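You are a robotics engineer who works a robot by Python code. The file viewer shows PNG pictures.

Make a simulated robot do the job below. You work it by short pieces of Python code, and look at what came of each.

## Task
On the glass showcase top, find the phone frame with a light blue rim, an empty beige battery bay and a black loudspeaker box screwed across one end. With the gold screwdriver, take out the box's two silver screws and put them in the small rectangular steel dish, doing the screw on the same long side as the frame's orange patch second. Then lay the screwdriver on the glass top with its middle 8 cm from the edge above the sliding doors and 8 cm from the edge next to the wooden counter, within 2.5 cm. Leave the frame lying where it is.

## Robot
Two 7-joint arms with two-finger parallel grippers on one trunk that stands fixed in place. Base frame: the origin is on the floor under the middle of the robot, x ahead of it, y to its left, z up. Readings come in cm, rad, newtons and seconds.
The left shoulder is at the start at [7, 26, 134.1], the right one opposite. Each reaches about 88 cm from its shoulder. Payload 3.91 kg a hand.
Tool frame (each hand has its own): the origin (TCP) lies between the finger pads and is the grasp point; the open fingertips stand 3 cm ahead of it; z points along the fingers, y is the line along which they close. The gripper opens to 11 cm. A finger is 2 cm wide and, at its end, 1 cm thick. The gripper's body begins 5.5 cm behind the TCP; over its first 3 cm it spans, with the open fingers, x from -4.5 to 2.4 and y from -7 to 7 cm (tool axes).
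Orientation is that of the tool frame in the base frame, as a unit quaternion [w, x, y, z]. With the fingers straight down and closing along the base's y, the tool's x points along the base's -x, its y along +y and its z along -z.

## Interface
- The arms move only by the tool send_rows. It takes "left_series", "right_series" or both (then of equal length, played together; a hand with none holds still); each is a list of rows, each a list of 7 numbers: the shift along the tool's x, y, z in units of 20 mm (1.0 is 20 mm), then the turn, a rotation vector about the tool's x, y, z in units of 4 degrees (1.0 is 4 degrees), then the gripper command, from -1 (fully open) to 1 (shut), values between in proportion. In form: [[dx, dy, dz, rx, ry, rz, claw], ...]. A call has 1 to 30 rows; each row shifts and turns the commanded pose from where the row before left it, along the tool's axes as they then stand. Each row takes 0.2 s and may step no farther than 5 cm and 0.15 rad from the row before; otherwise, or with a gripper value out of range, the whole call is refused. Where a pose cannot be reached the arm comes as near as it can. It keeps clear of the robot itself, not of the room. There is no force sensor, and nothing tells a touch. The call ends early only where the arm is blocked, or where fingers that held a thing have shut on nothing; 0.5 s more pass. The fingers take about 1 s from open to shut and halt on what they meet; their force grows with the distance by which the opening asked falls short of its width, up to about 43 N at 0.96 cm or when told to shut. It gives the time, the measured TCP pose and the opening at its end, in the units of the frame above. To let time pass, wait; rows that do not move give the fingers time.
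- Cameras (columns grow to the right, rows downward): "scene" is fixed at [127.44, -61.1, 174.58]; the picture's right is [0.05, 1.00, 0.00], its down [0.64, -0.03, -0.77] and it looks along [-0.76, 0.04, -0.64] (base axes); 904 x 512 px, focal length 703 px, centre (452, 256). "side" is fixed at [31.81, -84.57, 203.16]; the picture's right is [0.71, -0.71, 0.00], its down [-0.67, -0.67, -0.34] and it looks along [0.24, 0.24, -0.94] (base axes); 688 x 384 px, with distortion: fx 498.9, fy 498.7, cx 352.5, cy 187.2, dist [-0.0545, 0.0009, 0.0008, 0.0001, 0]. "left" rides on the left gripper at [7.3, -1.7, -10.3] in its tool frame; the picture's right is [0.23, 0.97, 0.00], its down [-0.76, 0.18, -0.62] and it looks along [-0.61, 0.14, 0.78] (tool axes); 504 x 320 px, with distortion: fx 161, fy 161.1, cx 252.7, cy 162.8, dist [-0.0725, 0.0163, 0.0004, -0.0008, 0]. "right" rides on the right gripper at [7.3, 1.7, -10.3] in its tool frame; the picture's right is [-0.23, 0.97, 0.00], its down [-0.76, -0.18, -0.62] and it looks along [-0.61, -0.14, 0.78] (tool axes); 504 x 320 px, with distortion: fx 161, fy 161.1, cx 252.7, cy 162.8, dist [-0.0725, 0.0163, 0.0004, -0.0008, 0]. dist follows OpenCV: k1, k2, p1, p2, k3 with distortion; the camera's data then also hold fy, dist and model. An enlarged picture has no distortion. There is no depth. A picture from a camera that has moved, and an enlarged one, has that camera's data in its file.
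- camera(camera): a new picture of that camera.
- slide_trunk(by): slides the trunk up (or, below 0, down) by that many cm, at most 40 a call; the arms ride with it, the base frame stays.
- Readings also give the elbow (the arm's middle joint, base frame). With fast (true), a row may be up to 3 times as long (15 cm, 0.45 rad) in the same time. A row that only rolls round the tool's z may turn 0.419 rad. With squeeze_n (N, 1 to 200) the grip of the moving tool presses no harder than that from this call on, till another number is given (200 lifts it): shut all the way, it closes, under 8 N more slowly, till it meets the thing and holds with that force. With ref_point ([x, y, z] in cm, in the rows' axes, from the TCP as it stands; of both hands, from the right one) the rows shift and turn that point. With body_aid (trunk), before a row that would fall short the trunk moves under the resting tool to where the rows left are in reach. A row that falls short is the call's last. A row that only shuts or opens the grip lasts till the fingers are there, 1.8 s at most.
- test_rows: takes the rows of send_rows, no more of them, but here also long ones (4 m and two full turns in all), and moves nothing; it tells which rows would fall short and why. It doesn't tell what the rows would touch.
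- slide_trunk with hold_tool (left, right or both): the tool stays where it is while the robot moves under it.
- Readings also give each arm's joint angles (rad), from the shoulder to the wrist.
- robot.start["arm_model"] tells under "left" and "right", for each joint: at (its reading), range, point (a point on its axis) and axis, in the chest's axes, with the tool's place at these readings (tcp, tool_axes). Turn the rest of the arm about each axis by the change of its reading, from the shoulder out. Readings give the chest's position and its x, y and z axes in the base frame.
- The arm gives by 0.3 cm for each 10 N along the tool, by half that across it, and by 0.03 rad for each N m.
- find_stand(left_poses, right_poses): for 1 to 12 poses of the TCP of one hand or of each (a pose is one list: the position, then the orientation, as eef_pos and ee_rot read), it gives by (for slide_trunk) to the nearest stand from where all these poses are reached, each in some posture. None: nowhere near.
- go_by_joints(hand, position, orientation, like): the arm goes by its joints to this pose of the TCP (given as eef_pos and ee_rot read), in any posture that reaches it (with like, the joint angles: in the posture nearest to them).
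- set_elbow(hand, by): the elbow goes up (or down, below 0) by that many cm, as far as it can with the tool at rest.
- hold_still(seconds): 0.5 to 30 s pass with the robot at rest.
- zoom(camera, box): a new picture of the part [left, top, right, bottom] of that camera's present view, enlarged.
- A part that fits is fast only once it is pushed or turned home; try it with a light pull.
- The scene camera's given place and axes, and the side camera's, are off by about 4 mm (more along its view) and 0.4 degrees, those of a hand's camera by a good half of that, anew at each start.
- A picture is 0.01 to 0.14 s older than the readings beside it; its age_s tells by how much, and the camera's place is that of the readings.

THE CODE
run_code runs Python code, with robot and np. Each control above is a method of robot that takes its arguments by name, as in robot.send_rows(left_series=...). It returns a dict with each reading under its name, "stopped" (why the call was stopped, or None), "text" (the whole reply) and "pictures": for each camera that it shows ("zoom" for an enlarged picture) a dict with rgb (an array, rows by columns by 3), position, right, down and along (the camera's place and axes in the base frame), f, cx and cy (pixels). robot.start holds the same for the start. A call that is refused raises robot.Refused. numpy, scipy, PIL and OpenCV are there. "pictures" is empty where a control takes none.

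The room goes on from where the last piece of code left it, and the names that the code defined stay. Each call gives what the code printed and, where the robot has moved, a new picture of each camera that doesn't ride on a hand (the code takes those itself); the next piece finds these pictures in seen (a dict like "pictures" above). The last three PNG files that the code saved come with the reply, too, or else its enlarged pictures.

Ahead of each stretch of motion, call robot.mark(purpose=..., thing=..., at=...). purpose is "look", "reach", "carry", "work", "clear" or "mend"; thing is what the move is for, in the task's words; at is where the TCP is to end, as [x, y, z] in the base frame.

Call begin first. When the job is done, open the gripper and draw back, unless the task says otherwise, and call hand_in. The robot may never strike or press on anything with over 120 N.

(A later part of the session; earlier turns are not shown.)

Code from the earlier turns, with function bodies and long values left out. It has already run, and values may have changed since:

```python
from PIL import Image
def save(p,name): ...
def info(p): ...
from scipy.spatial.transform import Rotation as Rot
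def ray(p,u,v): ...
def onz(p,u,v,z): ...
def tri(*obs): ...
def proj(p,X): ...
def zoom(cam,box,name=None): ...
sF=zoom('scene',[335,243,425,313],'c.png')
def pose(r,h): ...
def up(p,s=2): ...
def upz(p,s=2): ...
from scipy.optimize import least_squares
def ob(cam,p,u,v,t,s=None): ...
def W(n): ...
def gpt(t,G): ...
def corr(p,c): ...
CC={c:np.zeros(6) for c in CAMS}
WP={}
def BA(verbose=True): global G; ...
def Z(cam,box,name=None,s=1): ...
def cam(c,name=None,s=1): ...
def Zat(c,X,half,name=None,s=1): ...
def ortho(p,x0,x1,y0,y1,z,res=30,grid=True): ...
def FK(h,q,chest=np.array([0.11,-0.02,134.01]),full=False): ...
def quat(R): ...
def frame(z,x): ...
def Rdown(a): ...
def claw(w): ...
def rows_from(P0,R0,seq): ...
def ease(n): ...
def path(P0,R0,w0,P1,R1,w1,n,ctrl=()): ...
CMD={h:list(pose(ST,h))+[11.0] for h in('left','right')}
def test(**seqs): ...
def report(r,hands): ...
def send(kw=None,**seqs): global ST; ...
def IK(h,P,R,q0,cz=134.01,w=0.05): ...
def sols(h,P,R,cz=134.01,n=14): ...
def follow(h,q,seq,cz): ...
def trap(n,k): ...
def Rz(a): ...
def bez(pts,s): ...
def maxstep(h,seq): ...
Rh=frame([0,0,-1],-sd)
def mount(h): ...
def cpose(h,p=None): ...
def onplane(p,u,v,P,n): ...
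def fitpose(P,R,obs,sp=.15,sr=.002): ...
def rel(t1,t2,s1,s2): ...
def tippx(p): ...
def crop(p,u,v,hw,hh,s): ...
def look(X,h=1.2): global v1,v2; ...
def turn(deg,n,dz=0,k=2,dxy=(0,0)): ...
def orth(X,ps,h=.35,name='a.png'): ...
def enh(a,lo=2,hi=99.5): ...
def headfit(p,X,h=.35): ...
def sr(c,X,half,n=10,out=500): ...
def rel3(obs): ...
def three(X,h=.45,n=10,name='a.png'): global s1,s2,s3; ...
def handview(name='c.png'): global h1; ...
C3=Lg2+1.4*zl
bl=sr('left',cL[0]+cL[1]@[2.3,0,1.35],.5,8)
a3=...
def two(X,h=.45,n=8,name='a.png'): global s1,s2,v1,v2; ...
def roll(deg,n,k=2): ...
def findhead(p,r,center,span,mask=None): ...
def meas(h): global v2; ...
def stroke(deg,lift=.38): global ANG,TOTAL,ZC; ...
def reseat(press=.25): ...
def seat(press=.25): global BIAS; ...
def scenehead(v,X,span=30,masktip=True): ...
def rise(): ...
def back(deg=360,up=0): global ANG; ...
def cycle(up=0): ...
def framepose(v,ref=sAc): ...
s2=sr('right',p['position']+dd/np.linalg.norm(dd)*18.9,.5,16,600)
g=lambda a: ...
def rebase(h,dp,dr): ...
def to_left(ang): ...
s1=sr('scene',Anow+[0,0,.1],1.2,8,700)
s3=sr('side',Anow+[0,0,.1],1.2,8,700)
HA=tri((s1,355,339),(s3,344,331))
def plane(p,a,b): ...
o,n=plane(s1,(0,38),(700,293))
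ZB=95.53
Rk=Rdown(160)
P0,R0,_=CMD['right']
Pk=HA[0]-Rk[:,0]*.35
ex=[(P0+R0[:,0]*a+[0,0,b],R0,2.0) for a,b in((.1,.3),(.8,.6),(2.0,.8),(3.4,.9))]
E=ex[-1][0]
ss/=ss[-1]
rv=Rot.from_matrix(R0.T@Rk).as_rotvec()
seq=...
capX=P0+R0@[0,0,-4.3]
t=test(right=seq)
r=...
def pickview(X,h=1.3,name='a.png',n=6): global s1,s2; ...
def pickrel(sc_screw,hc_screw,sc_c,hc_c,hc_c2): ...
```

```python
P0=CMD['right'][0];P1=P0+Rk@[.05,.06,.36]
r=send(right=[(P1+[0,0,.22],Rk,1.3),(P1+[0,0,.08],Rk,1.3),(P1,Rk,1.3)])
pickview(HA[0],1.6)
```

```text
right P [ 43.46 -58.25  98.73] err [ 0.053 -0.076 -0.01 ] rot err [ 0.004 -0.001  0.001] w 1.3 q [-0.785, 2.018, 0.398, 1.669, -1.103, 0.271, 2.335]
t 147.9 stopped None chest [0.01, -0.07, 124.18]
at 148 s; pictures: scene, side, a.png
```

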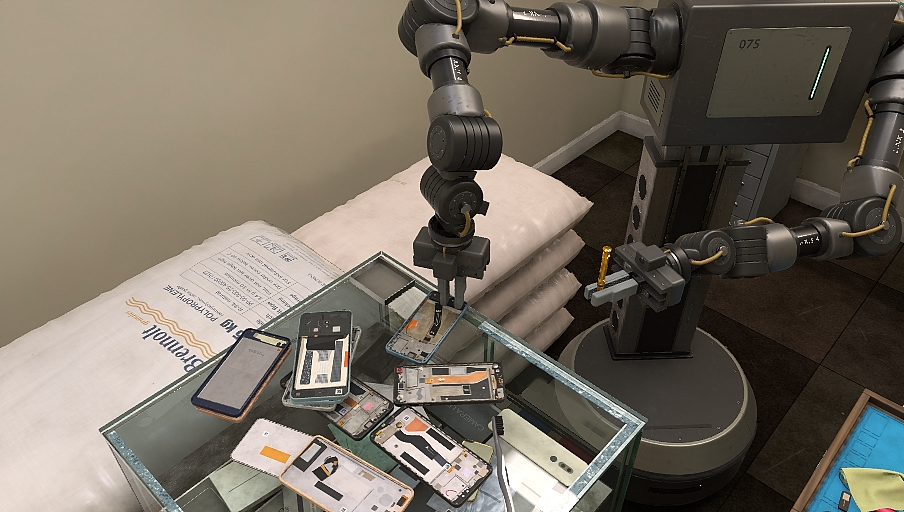

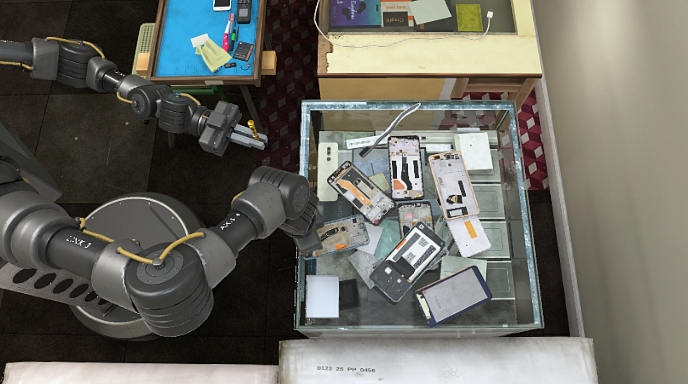

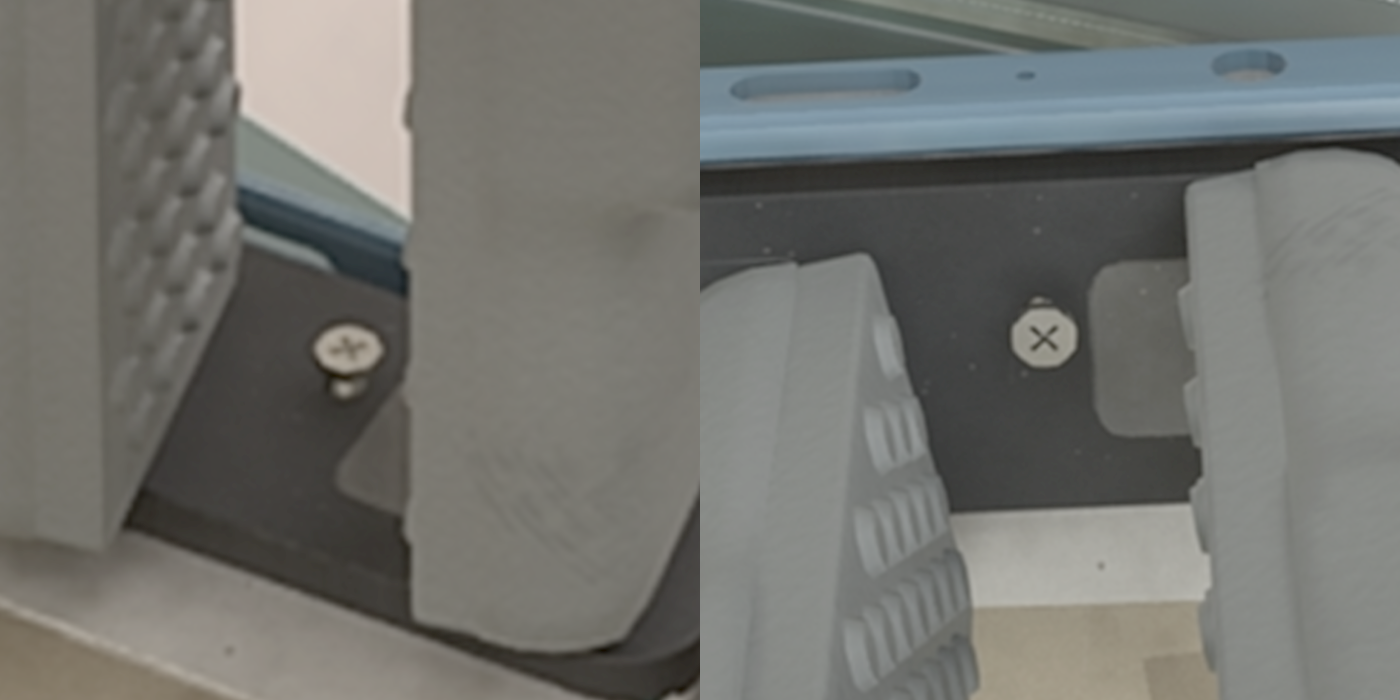

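```python
v=pickrel((348,349),(344,338),(238,275),(168,254),(486,186))
if abs(v[1])<.08:
    r=send(right=[(P1,Rk,.14),(P1,Rk,.14)])
    pickview(HA[0],1.6)
```

```text
screw from the pads front-edge middle (tool) [-0.496 -0.025 -0.18 ] gap 1.4415389639739573 [0.019982436887836297, 0.019982436887829594] [0.025244453503476445, 0.025244453503479328] tips over box 0.030249081136793726
right P [ 43.48 -58.22  98.73] err [ 0.073 -0.046 -0.01 ] rot err [ 0.004 -0.001  0.001] w 0.12 q [-0.785, 2.019, 0.398, 1.667, -1.103, 0.271, 2.337]
t 148.8 stopped None chest [0.01, -0.07, 124.18]
at 149 s; pictures: scene, side, a.png
```

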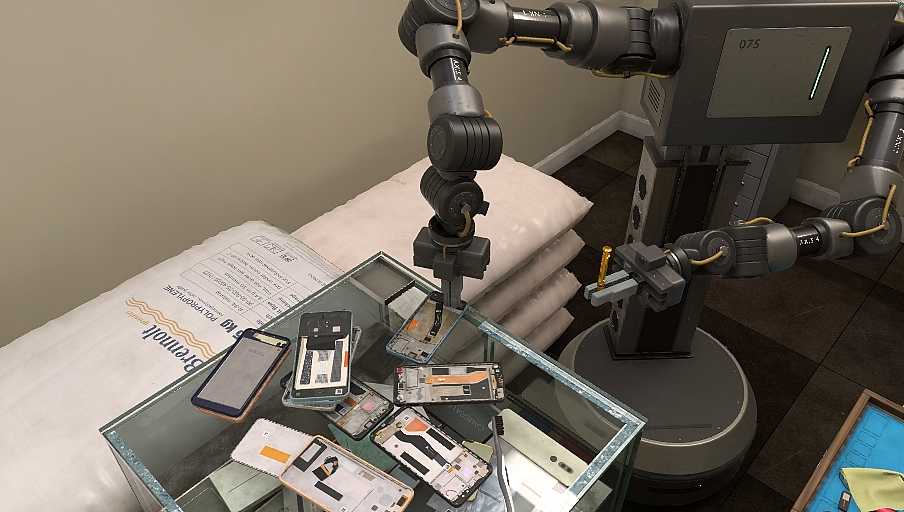

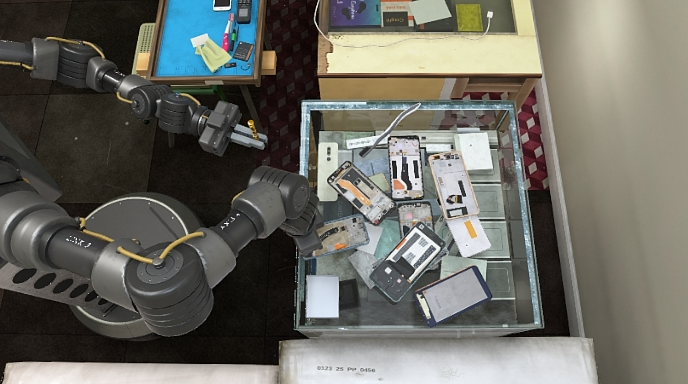

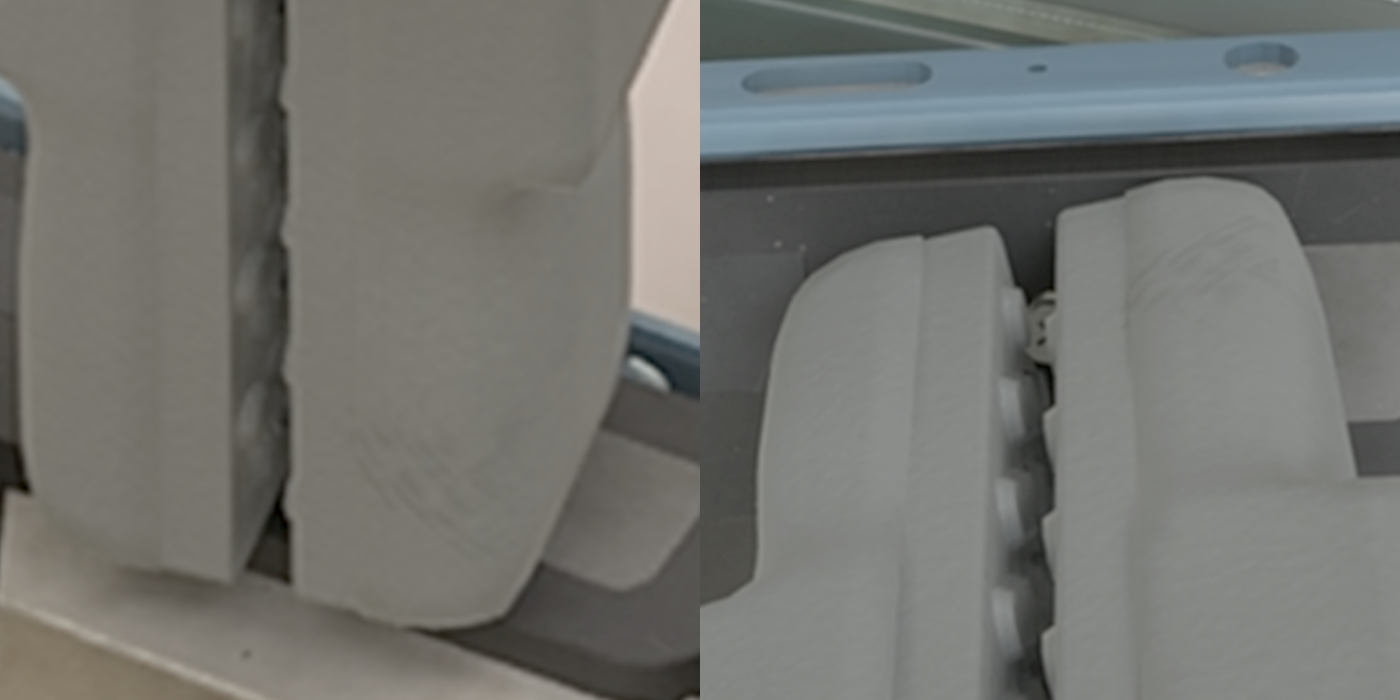

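```python
robot.mark(purpose='carry',thing='first silver screw of the loudspeaker box',at=(P1+[0,0,.7]).tolist())
r=send(right=[(P1+[0,0,z],Rk,.14) for z in(.06,.15,.28,.45,.65)])
pickview(HA[0],1.6)
```

```text
right P [ 43.46 -58.35  99.23] err [ 0.053 -0.176 -0.16 ] rot err [ 0.004 -0.001  0.001] w 0.12 q [-0.764, 2.018, 0.396, 1.67, -1.119, 0.278, 2.334]
t 150.2 stopped None chest [0.01, -0.08, 124.18]
at 150 s; pictures: scene, side, a.png
```

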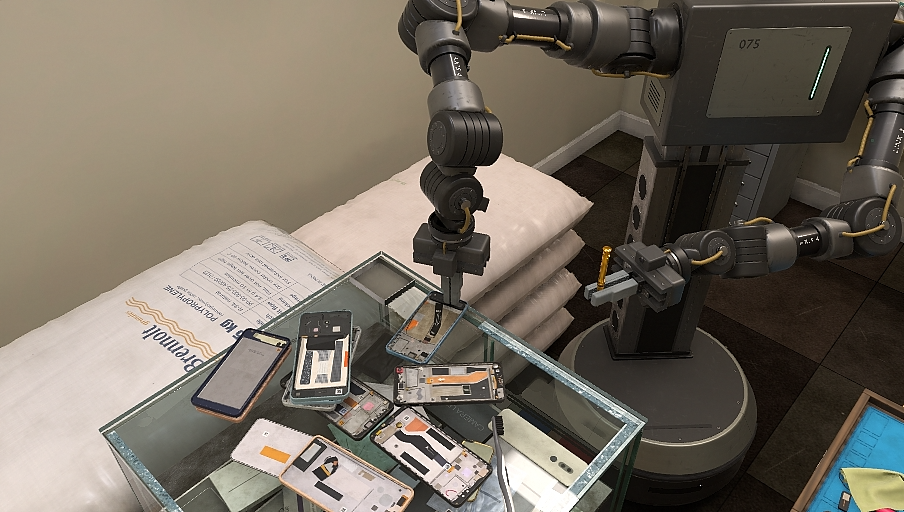

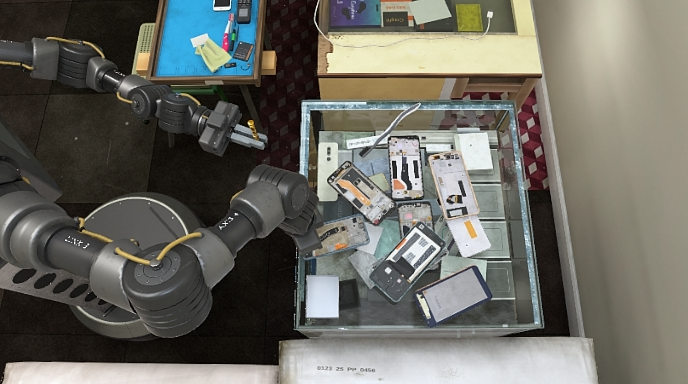

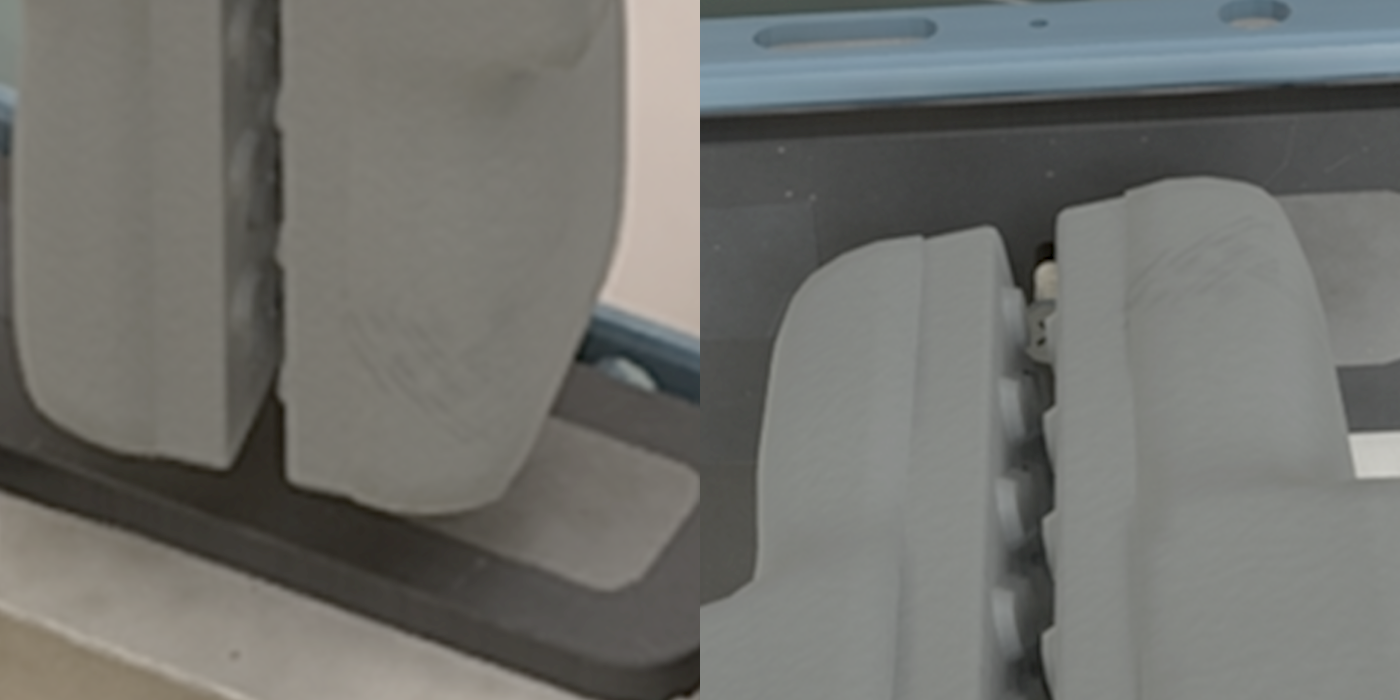

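```python
DC=(WP['dBL']+WP['dBR']+WP['dTL']+WP['dTR'])/4;print(DC)
sFc=corr(sF,CC['scene']);print('floor corner by scene',onplane(sFc,449,143,WP['dBL']+[.1,0,0],np.array([1.,0,0])))
rebase('right',[.05,-.15,-.1],[0,0,0])
def to_dish(xy):
    P0=CMD['right'][0];Pd=np.array([*xy,94.8+.45+3.02])-Rk[:,0]*.5
    seq=[(bez([P0,P0+[0,0,3.5],Pd+[0,0,5],Pd],s),Rk,CMD['right'][2]) for s in ease(14)]
    print([(round(float(a[0]+a[1]+26.15)/1.414,1),round(float(a[2]-3.4),1)) for a,b,c in seq])
    t=test(right=seq);assert 'every row' in t,t
    return Pd,seq
Pd,seq=to_dish(DC[:2]+[-.7,-.7])
robot.mark(purpose='carry',thing='first silver screw of the loudspeaker box',at=Pd.tolist())
r=send(right=seq)
pickview(Pd+Rk@[.5,0,3.2],1.8)
```

```text
[ 37.504 -69.911  96.197]
floor corner by scene [ 32.044 -70.604  94.93 ]
[(8.0, 96.1), (7.8, 96.6), (7.3, 97.1), (6.5, 97.7), (5.1, 98.2), (3.4, 98.5), (1.4, 98.6), (-0.6, 98.4), (-2.3, 98.0), (-3.7, 97.3), (-4.6, 96.6), (-5.0, 95.8), (-5.2, 95.2), (-5.2, 94.9)]
right P [ 37.44 -70.78  98.41] err [0.166 0.002 0.14 ] rot err [ 0.004 -0.001  0.001] w 0.12 q [-0.578, 1.888, 0.129, 1.372, -1.154, 0.353, 1.908]
t 153.4 stopped None chest [0.01, 0.01, 123.86]
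at 153 s; pictures: scene, side, a.png
```

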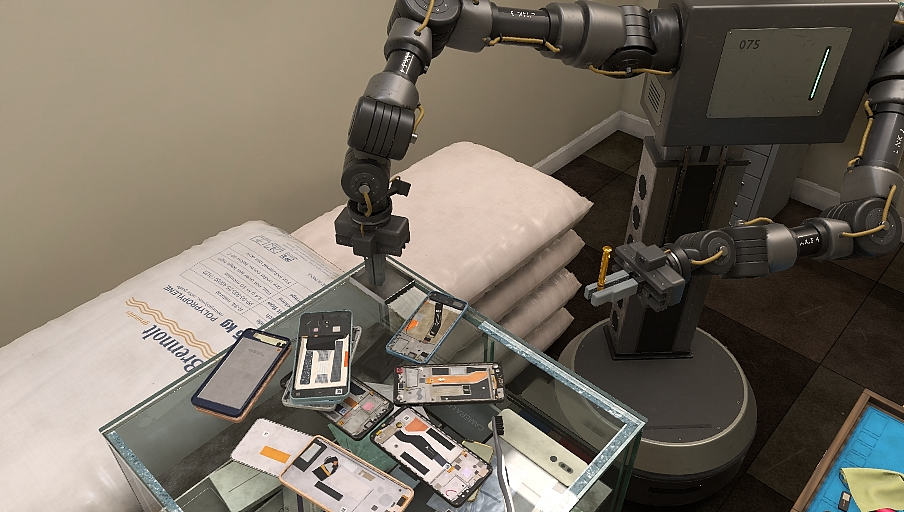

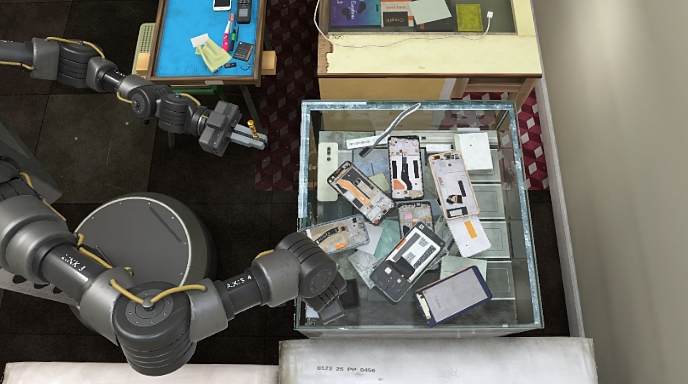

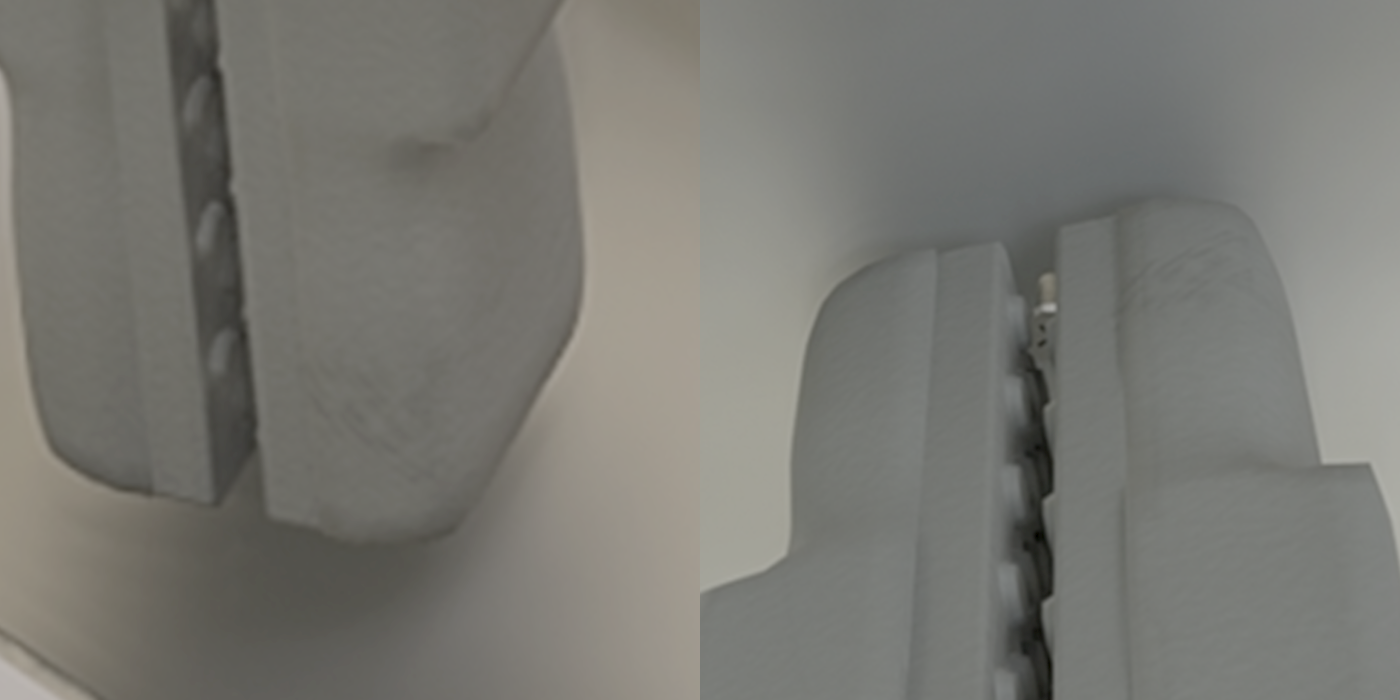

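```python
robot.mark(purpose='clear',thing='first silver screw of the loudspeaker box',at=(Pd+[0,0,4]).tolist())
r=send(right=[(Pd,Rk,2.0)])
pickview(Pd+Rk@[.5,0,3.2],2.5,name='c.png')
PaxT=np.array([50.55,-36.5,107.92]);Pre=PaxT+Rh[:,0]*2.4+[0,0,.5]
seq=[(bez([Pd,Pd+[0,0,12],Pre+Rh[:,0]*5+[0,-3,0],Pre],s),Rz(np.radians(45)*s)@Rk,2.0) for s in ease(18)]
print([(b.T@(capX-a)).round(1) for a,b,c in seq[-8:]])
t=test(right=seq);print(t,maxstep('right',seq))
if 'every row' in t:
    robot.mark(purpose='reach',thing='gold screwdriver',at=PaxT.tolist())
    r=send(right=seq)
    a1=Zat('scene',C3+[0,0,6],8,'a.png');b1=Zat('side',C3+[0,0,7],7,'b.png',2)
```

```text
right P [ 37.32 -70.85  98.3 ] err [ 0.046 -0.068  0.03 ] rot err [ 0.004 -0.001  0.003] w 2.04 q [-0.581, 1.887, 0.129, 1.372, -1.15, 0.351, 1.908]
t 154.2 stopped None chest [0.02, -0.02, 123.85]
[array([-9.2, 11.1, -3.8]), array([-8. ,  7.6, -3.7]), array([-6.7,  4.9, -3.7]), array([-5.4,  2.9, -3.8]), array([-4.2,  1.5, -3.8]), array([-3.3,  0.6, -3.8]), array([-2.7,  0.2, -3.8]), array([-2.4,  0. , -3.8])]
every row is in reach (np.float64(3.832792881467508), np.float64(0.061948437217606414))
right P [ 48.38 -37.53 108.41] err [ 0.005 -0.016 -0.01 ] rot err [ 0.     0.    -0.001] w 2.04 q [-0.749, 2.429, 0.607, 1.948, -1.031, 0.422, 2.19]
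t 158.2 stopped None chest [-0.08, -0.19, 124.06]
at 158 s; pictures: scene, side, c.png, a.png, b.png
```

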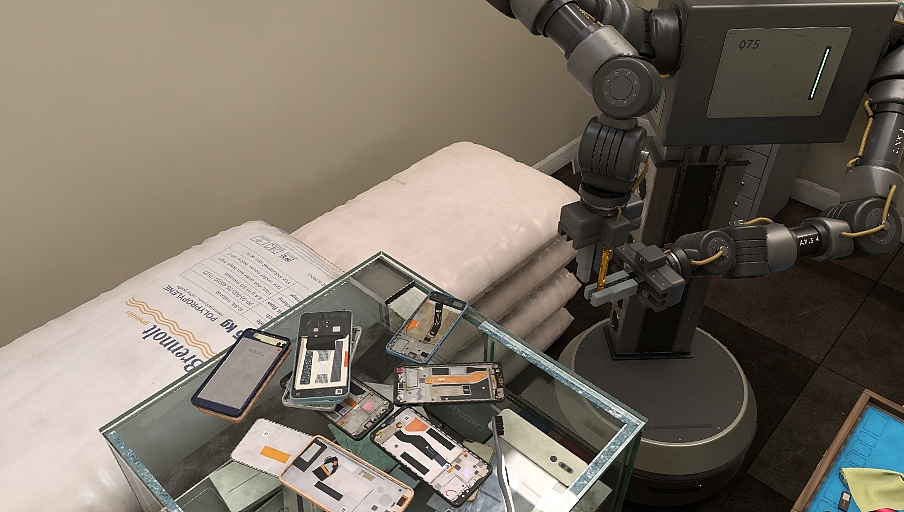

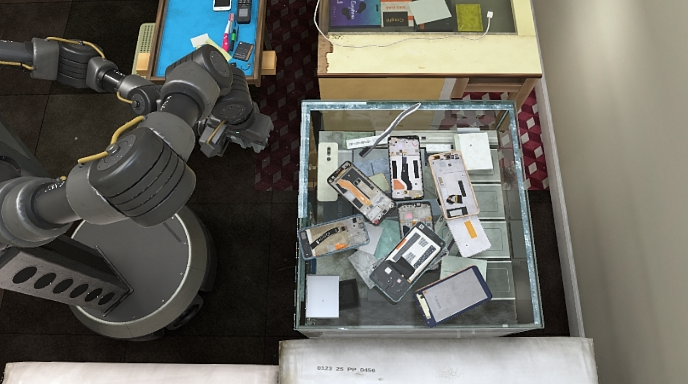

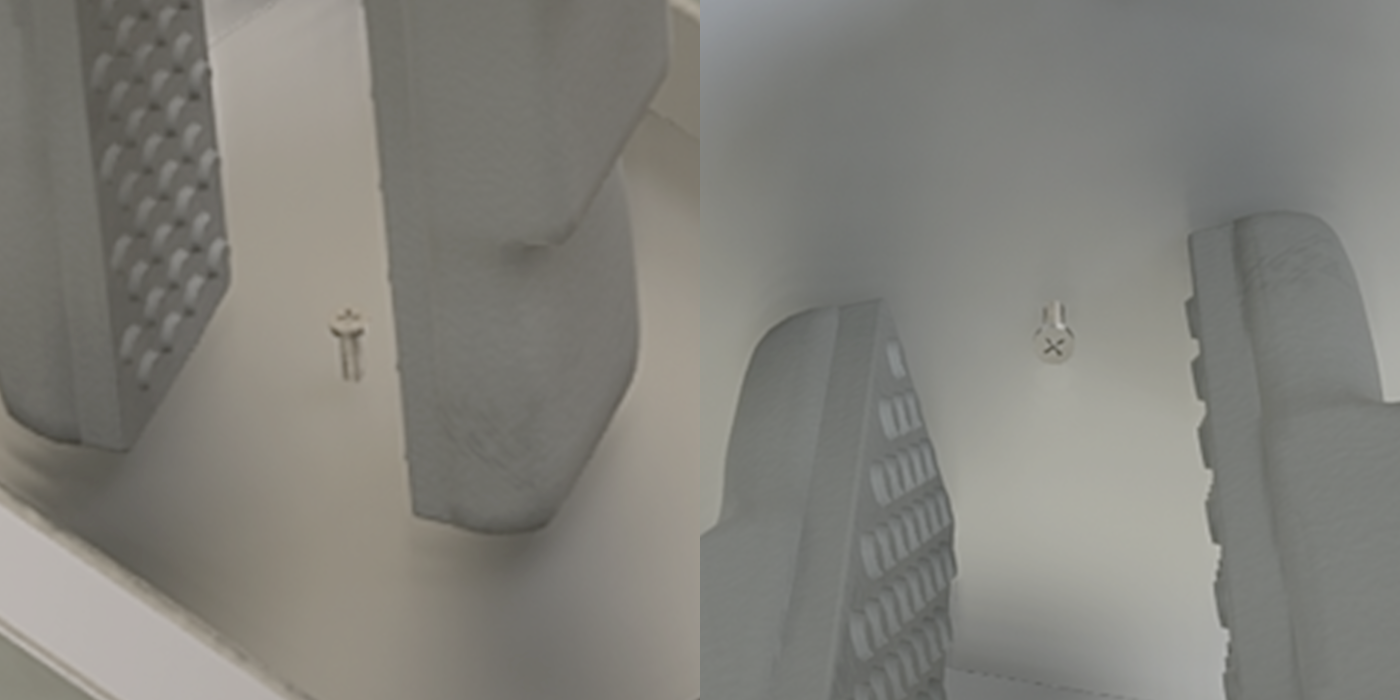

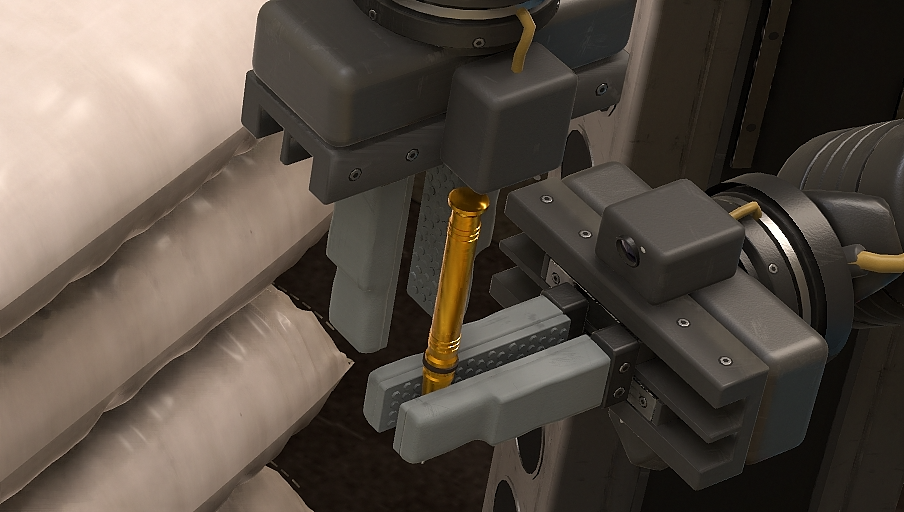

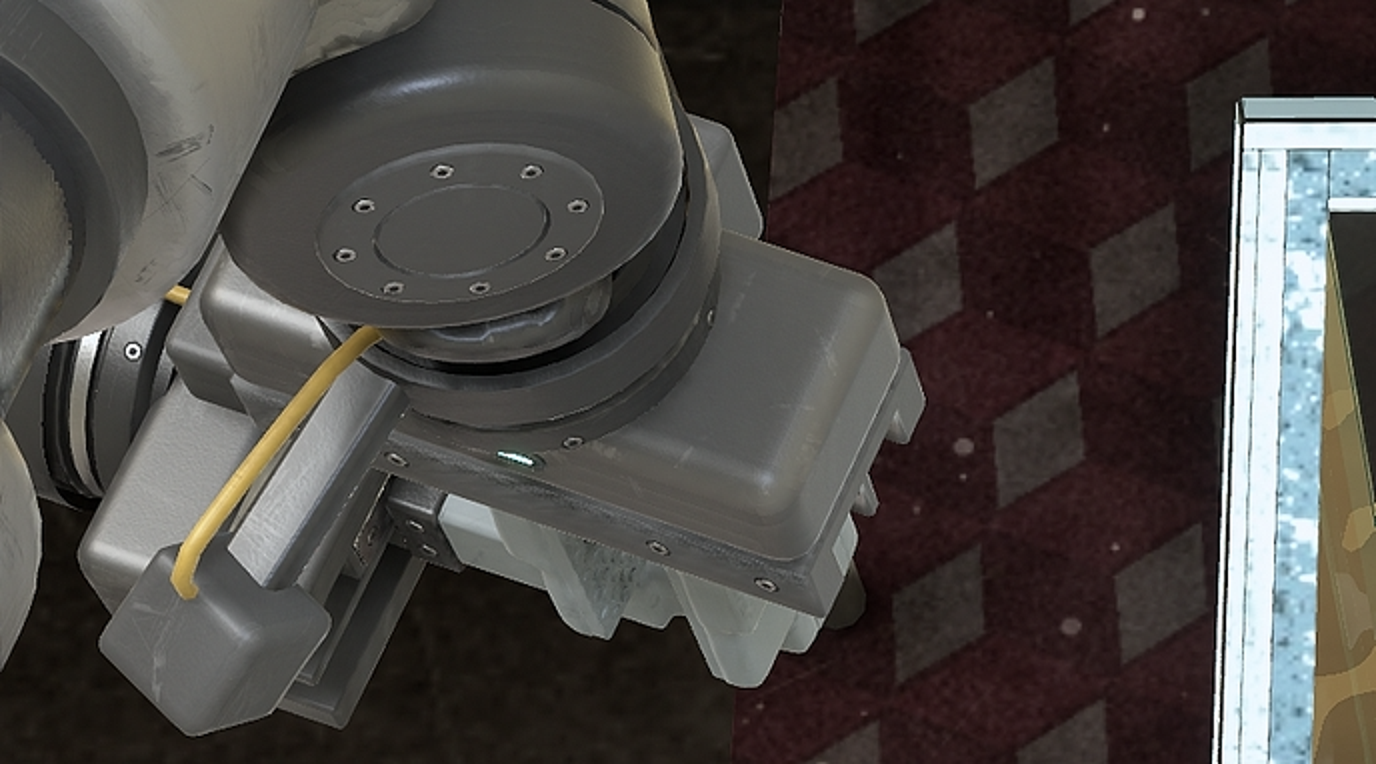

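```python
r=send(right=[(bez([Pre,PaxT+[0,0,.5],PaxT],s),Rh,2.0) for s in ease(5)])
a1=Zat('scene',C3+[0,0,4],8,'a.png');b1=Zat('side',C3+[0,0,7],7,'b.png',2);a3n=Z('right',[205,95,305,205],None,2)
Image.fromarray(np.hstack([a3['rgb'][150:520,380:620],a3n['rgb'][150:520,380:620]])).resize((1200,925),Image.BICUBIC).save('c.png')
```

```text
right P [ 50.64 -36.42 107.75] err [ 0.09  0.08 -0.17] rot err [ 0.     0.    -0.001] w 2.04 q [-0.798, 2.482, 0.621, 1.874, -1.011, 0.443, 2.187]
t 159.5 stopped None chest [-0.08, -0.16, 124.06]
at 160 s; pictures: scene, side, a.png, b.png, c.png
```

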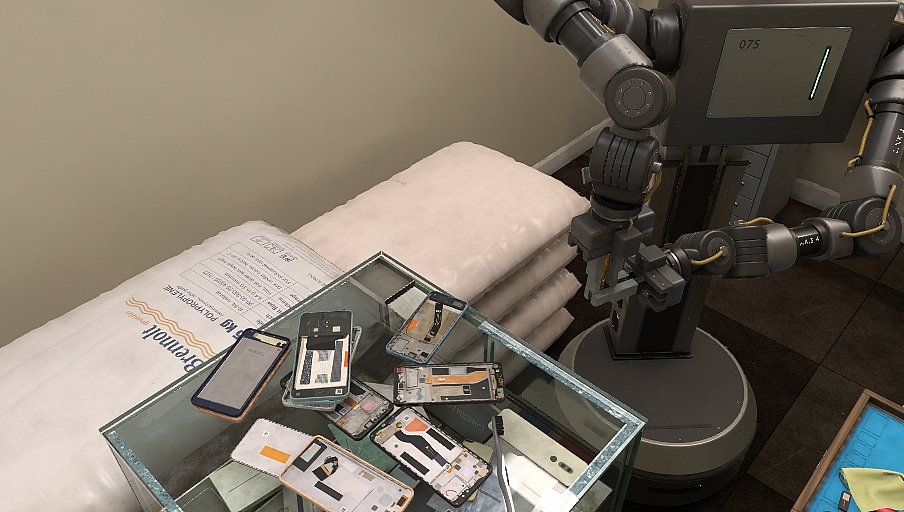

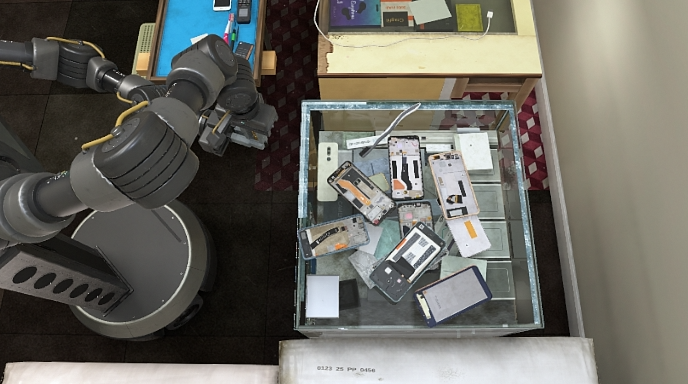

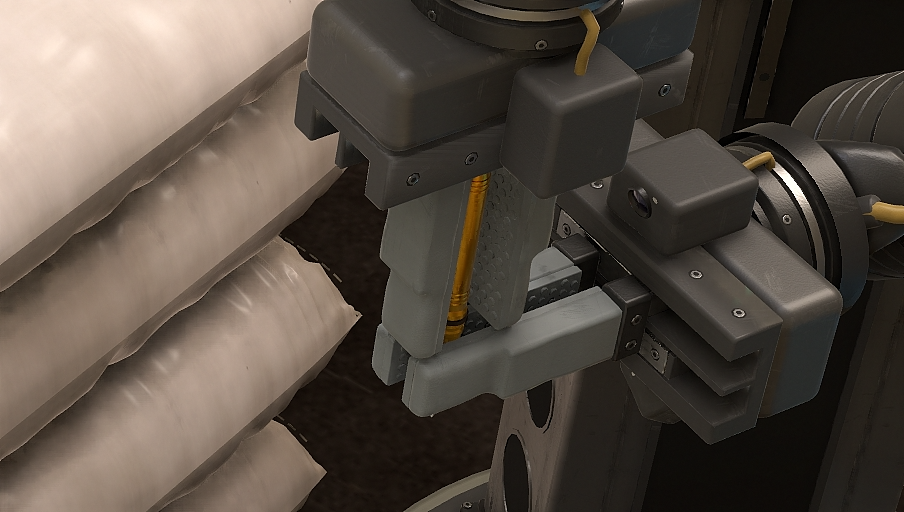

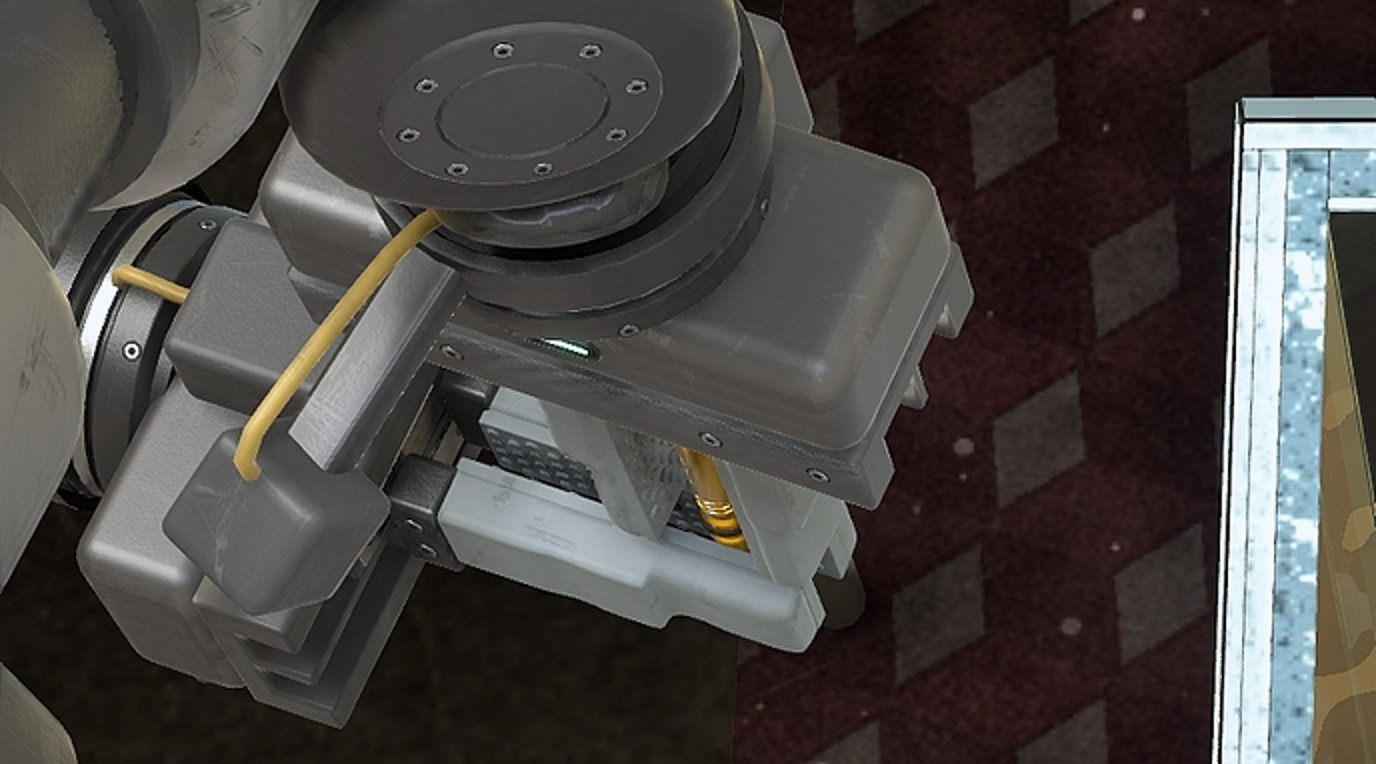

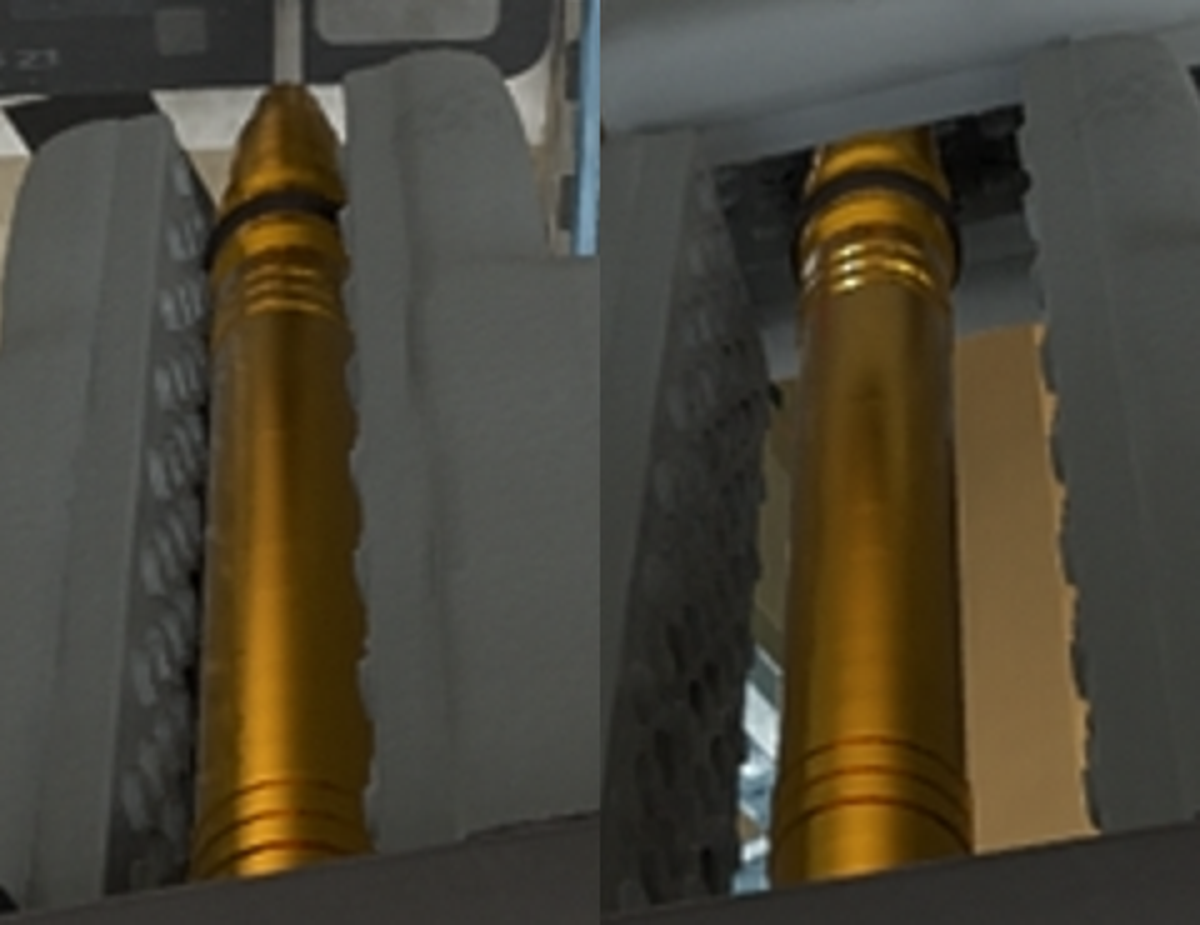

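```python
cR=cpose('right',a3n);bolt=gpt(('bolt',(PaxT,Rh,0),-1,-1),G)
def f(dl):
    r1=(proj(a1,bolt+dl)-proj(a1,bolt)-[4.7,-6.3])/32
    out=[r1]
    for loc,sh in(([.55,.1,2.55],[-.6,-4.5]),([.45,.1,-3.2],[-2.5,-9])):
        X=cR[0]+cR[1]@loc;w=(X-a3n['position'])@a3n['along'];out.append((proj(a3n,X-dl)-proj(a3n,X)-sh)/a3n['f']*w)
    return np.concatenate(out)
s=least_squares(f,np.zeros(3));print(s.x,Rh.T@s.x,s.fun)
P1=PaxT-s.x*[.6,.7,1]
r=send(right=[((P1+PaxT)/2,Rh,2.0),(P1,Rh,2.0)])
a1=Zat('scene',C3+[0,0,4],8,'a.png');a3n=Z('right',[205,95,305,205],None,2)
Image.fromarray(np.hstack([a3['rgb'][150:520,380:620],a3n['rgb'][150:520,380:620]])).resize((1200,925),Image.BICUBIC).save('c.png')
```

```text
[-0.028  0.05   0.201] [ 0.005  0.058 -0.201] [-0.07   0.011 -0.045 -0.007 -0.027 -0.024]
right P [ 50.59 -36.47 107.69] err [ 0.023  0.065 -0.029] rot err [ 0.     0.    -0.001] w 2.04 q [-0.803, 2.48, 0.62, 1.873, -1.007, 0.436, 2.187]
t 160.3 stopped None chest [-0.07, -0.16, 124.06]
at 160 s; pictures: scene, side, a.png, c.png
```

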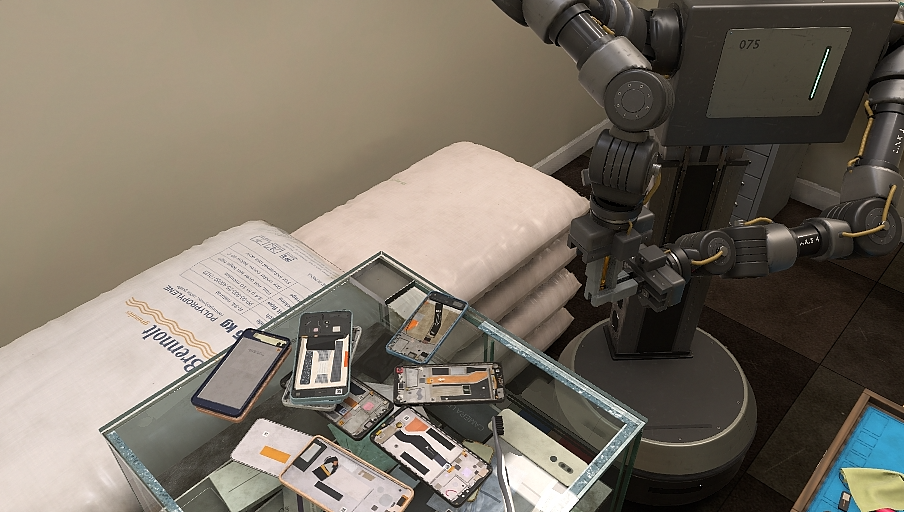

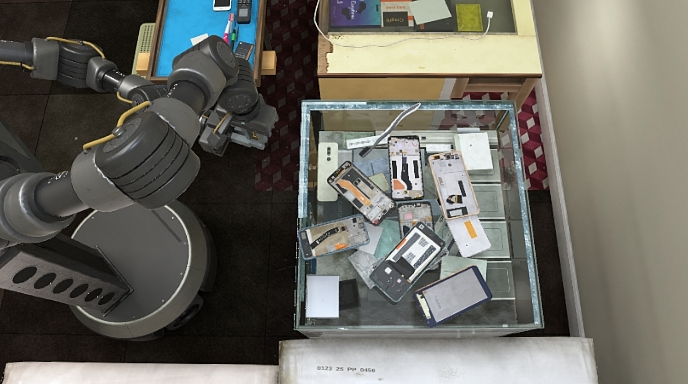

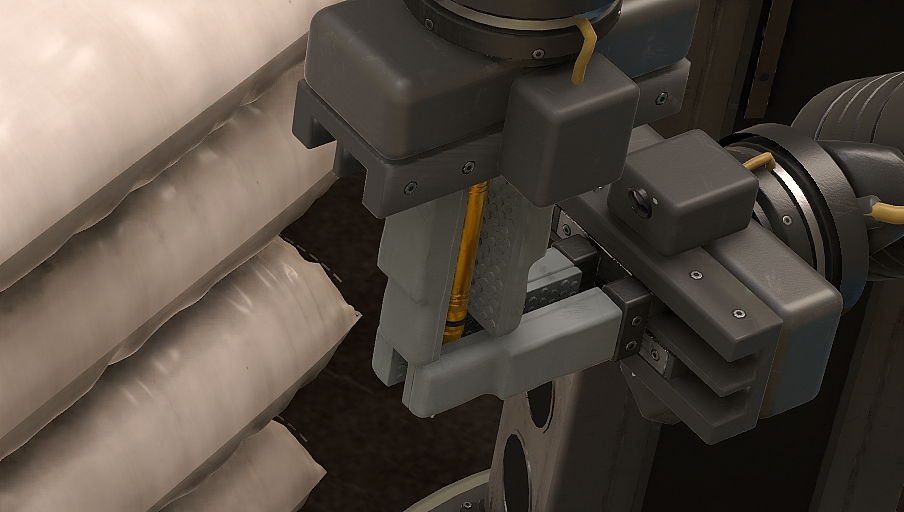

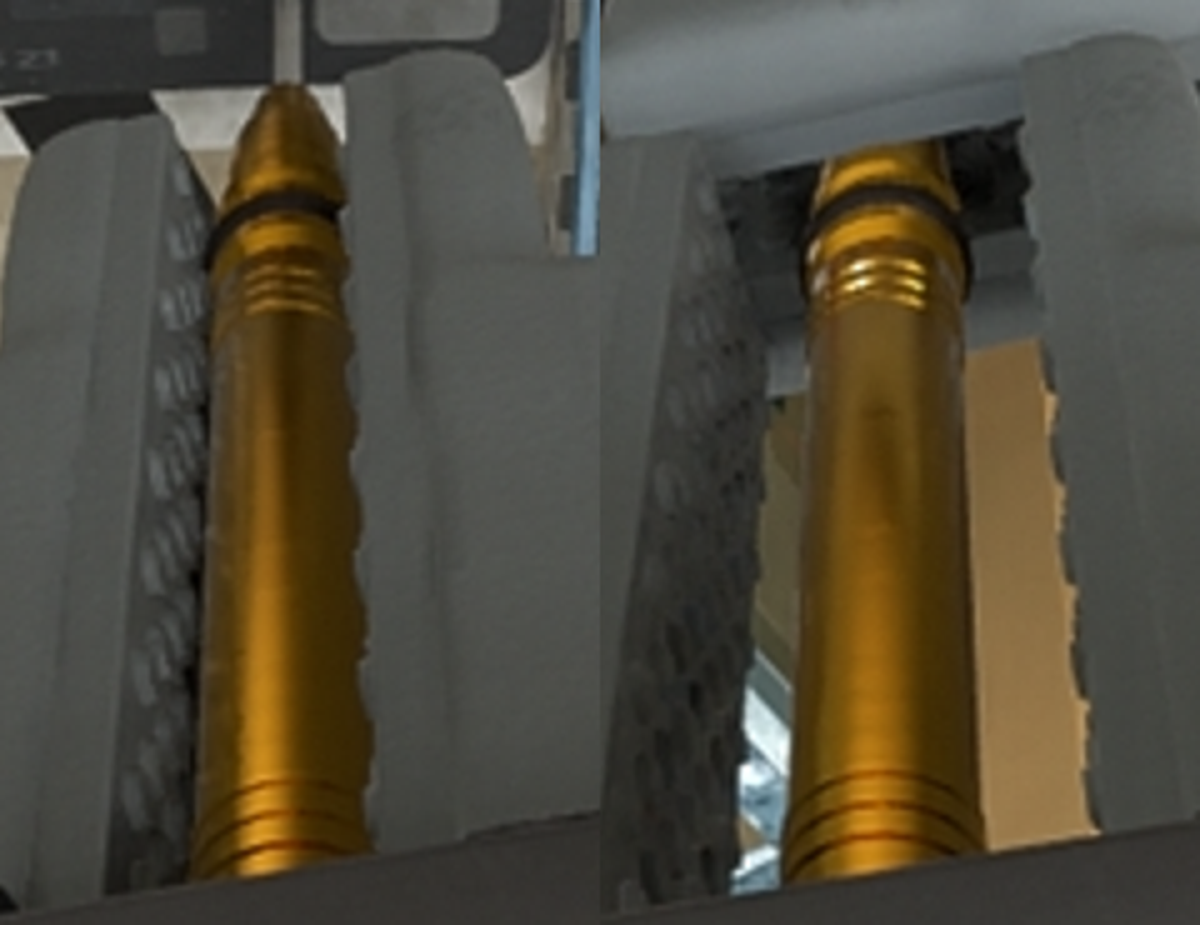

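```python
PaxT=P1.copy()
r=send(right=[(P1,Rh,0),(P1,Rh,0)])
cL=cpose('left');bl2=sr('left',cL[0]+cL[1]@[2.3,0,1.35],.5,8);Image.fromarray(np.hstack([enh(bl['rgb'],.3),enh(bl2['rgb'],.3)])).save('a.png')
v=Zat('scene',WP['A']+[0,0,.4],1.2,'b.png');fp=framepose(v);print(fp);b,_=scenehead(v,WP['B']+[.2,.2,0]);Bnow=onz(v,*b,WP['B'][2]);print(Bnow,headfit(sr('scene',Bnow,.6,10),Bnow)[:3])
w=Zat('side',DC,6,'c.png',2)
```

```text
right P [ 50.6  -36.49 107.69] err [ 0.033  0.045 -0.029] rot err [-0.     0.002  0.005] w 1.03 q [-0.803, 2.48, 0.618, 1.871, -1.005, 0.438, 2.178]
t 161.1 stopped None chest [-0.08, -0.16, 124.06]
[ 0.263  0.197 -0.   ]
[ 41.443 -60.993  95.559] (array([ 41.431, -60.999]), np.float64(0.148), np.float64(-31.1))
at 161 s; pictures: scene, side, a.png, b.png, c.png
```

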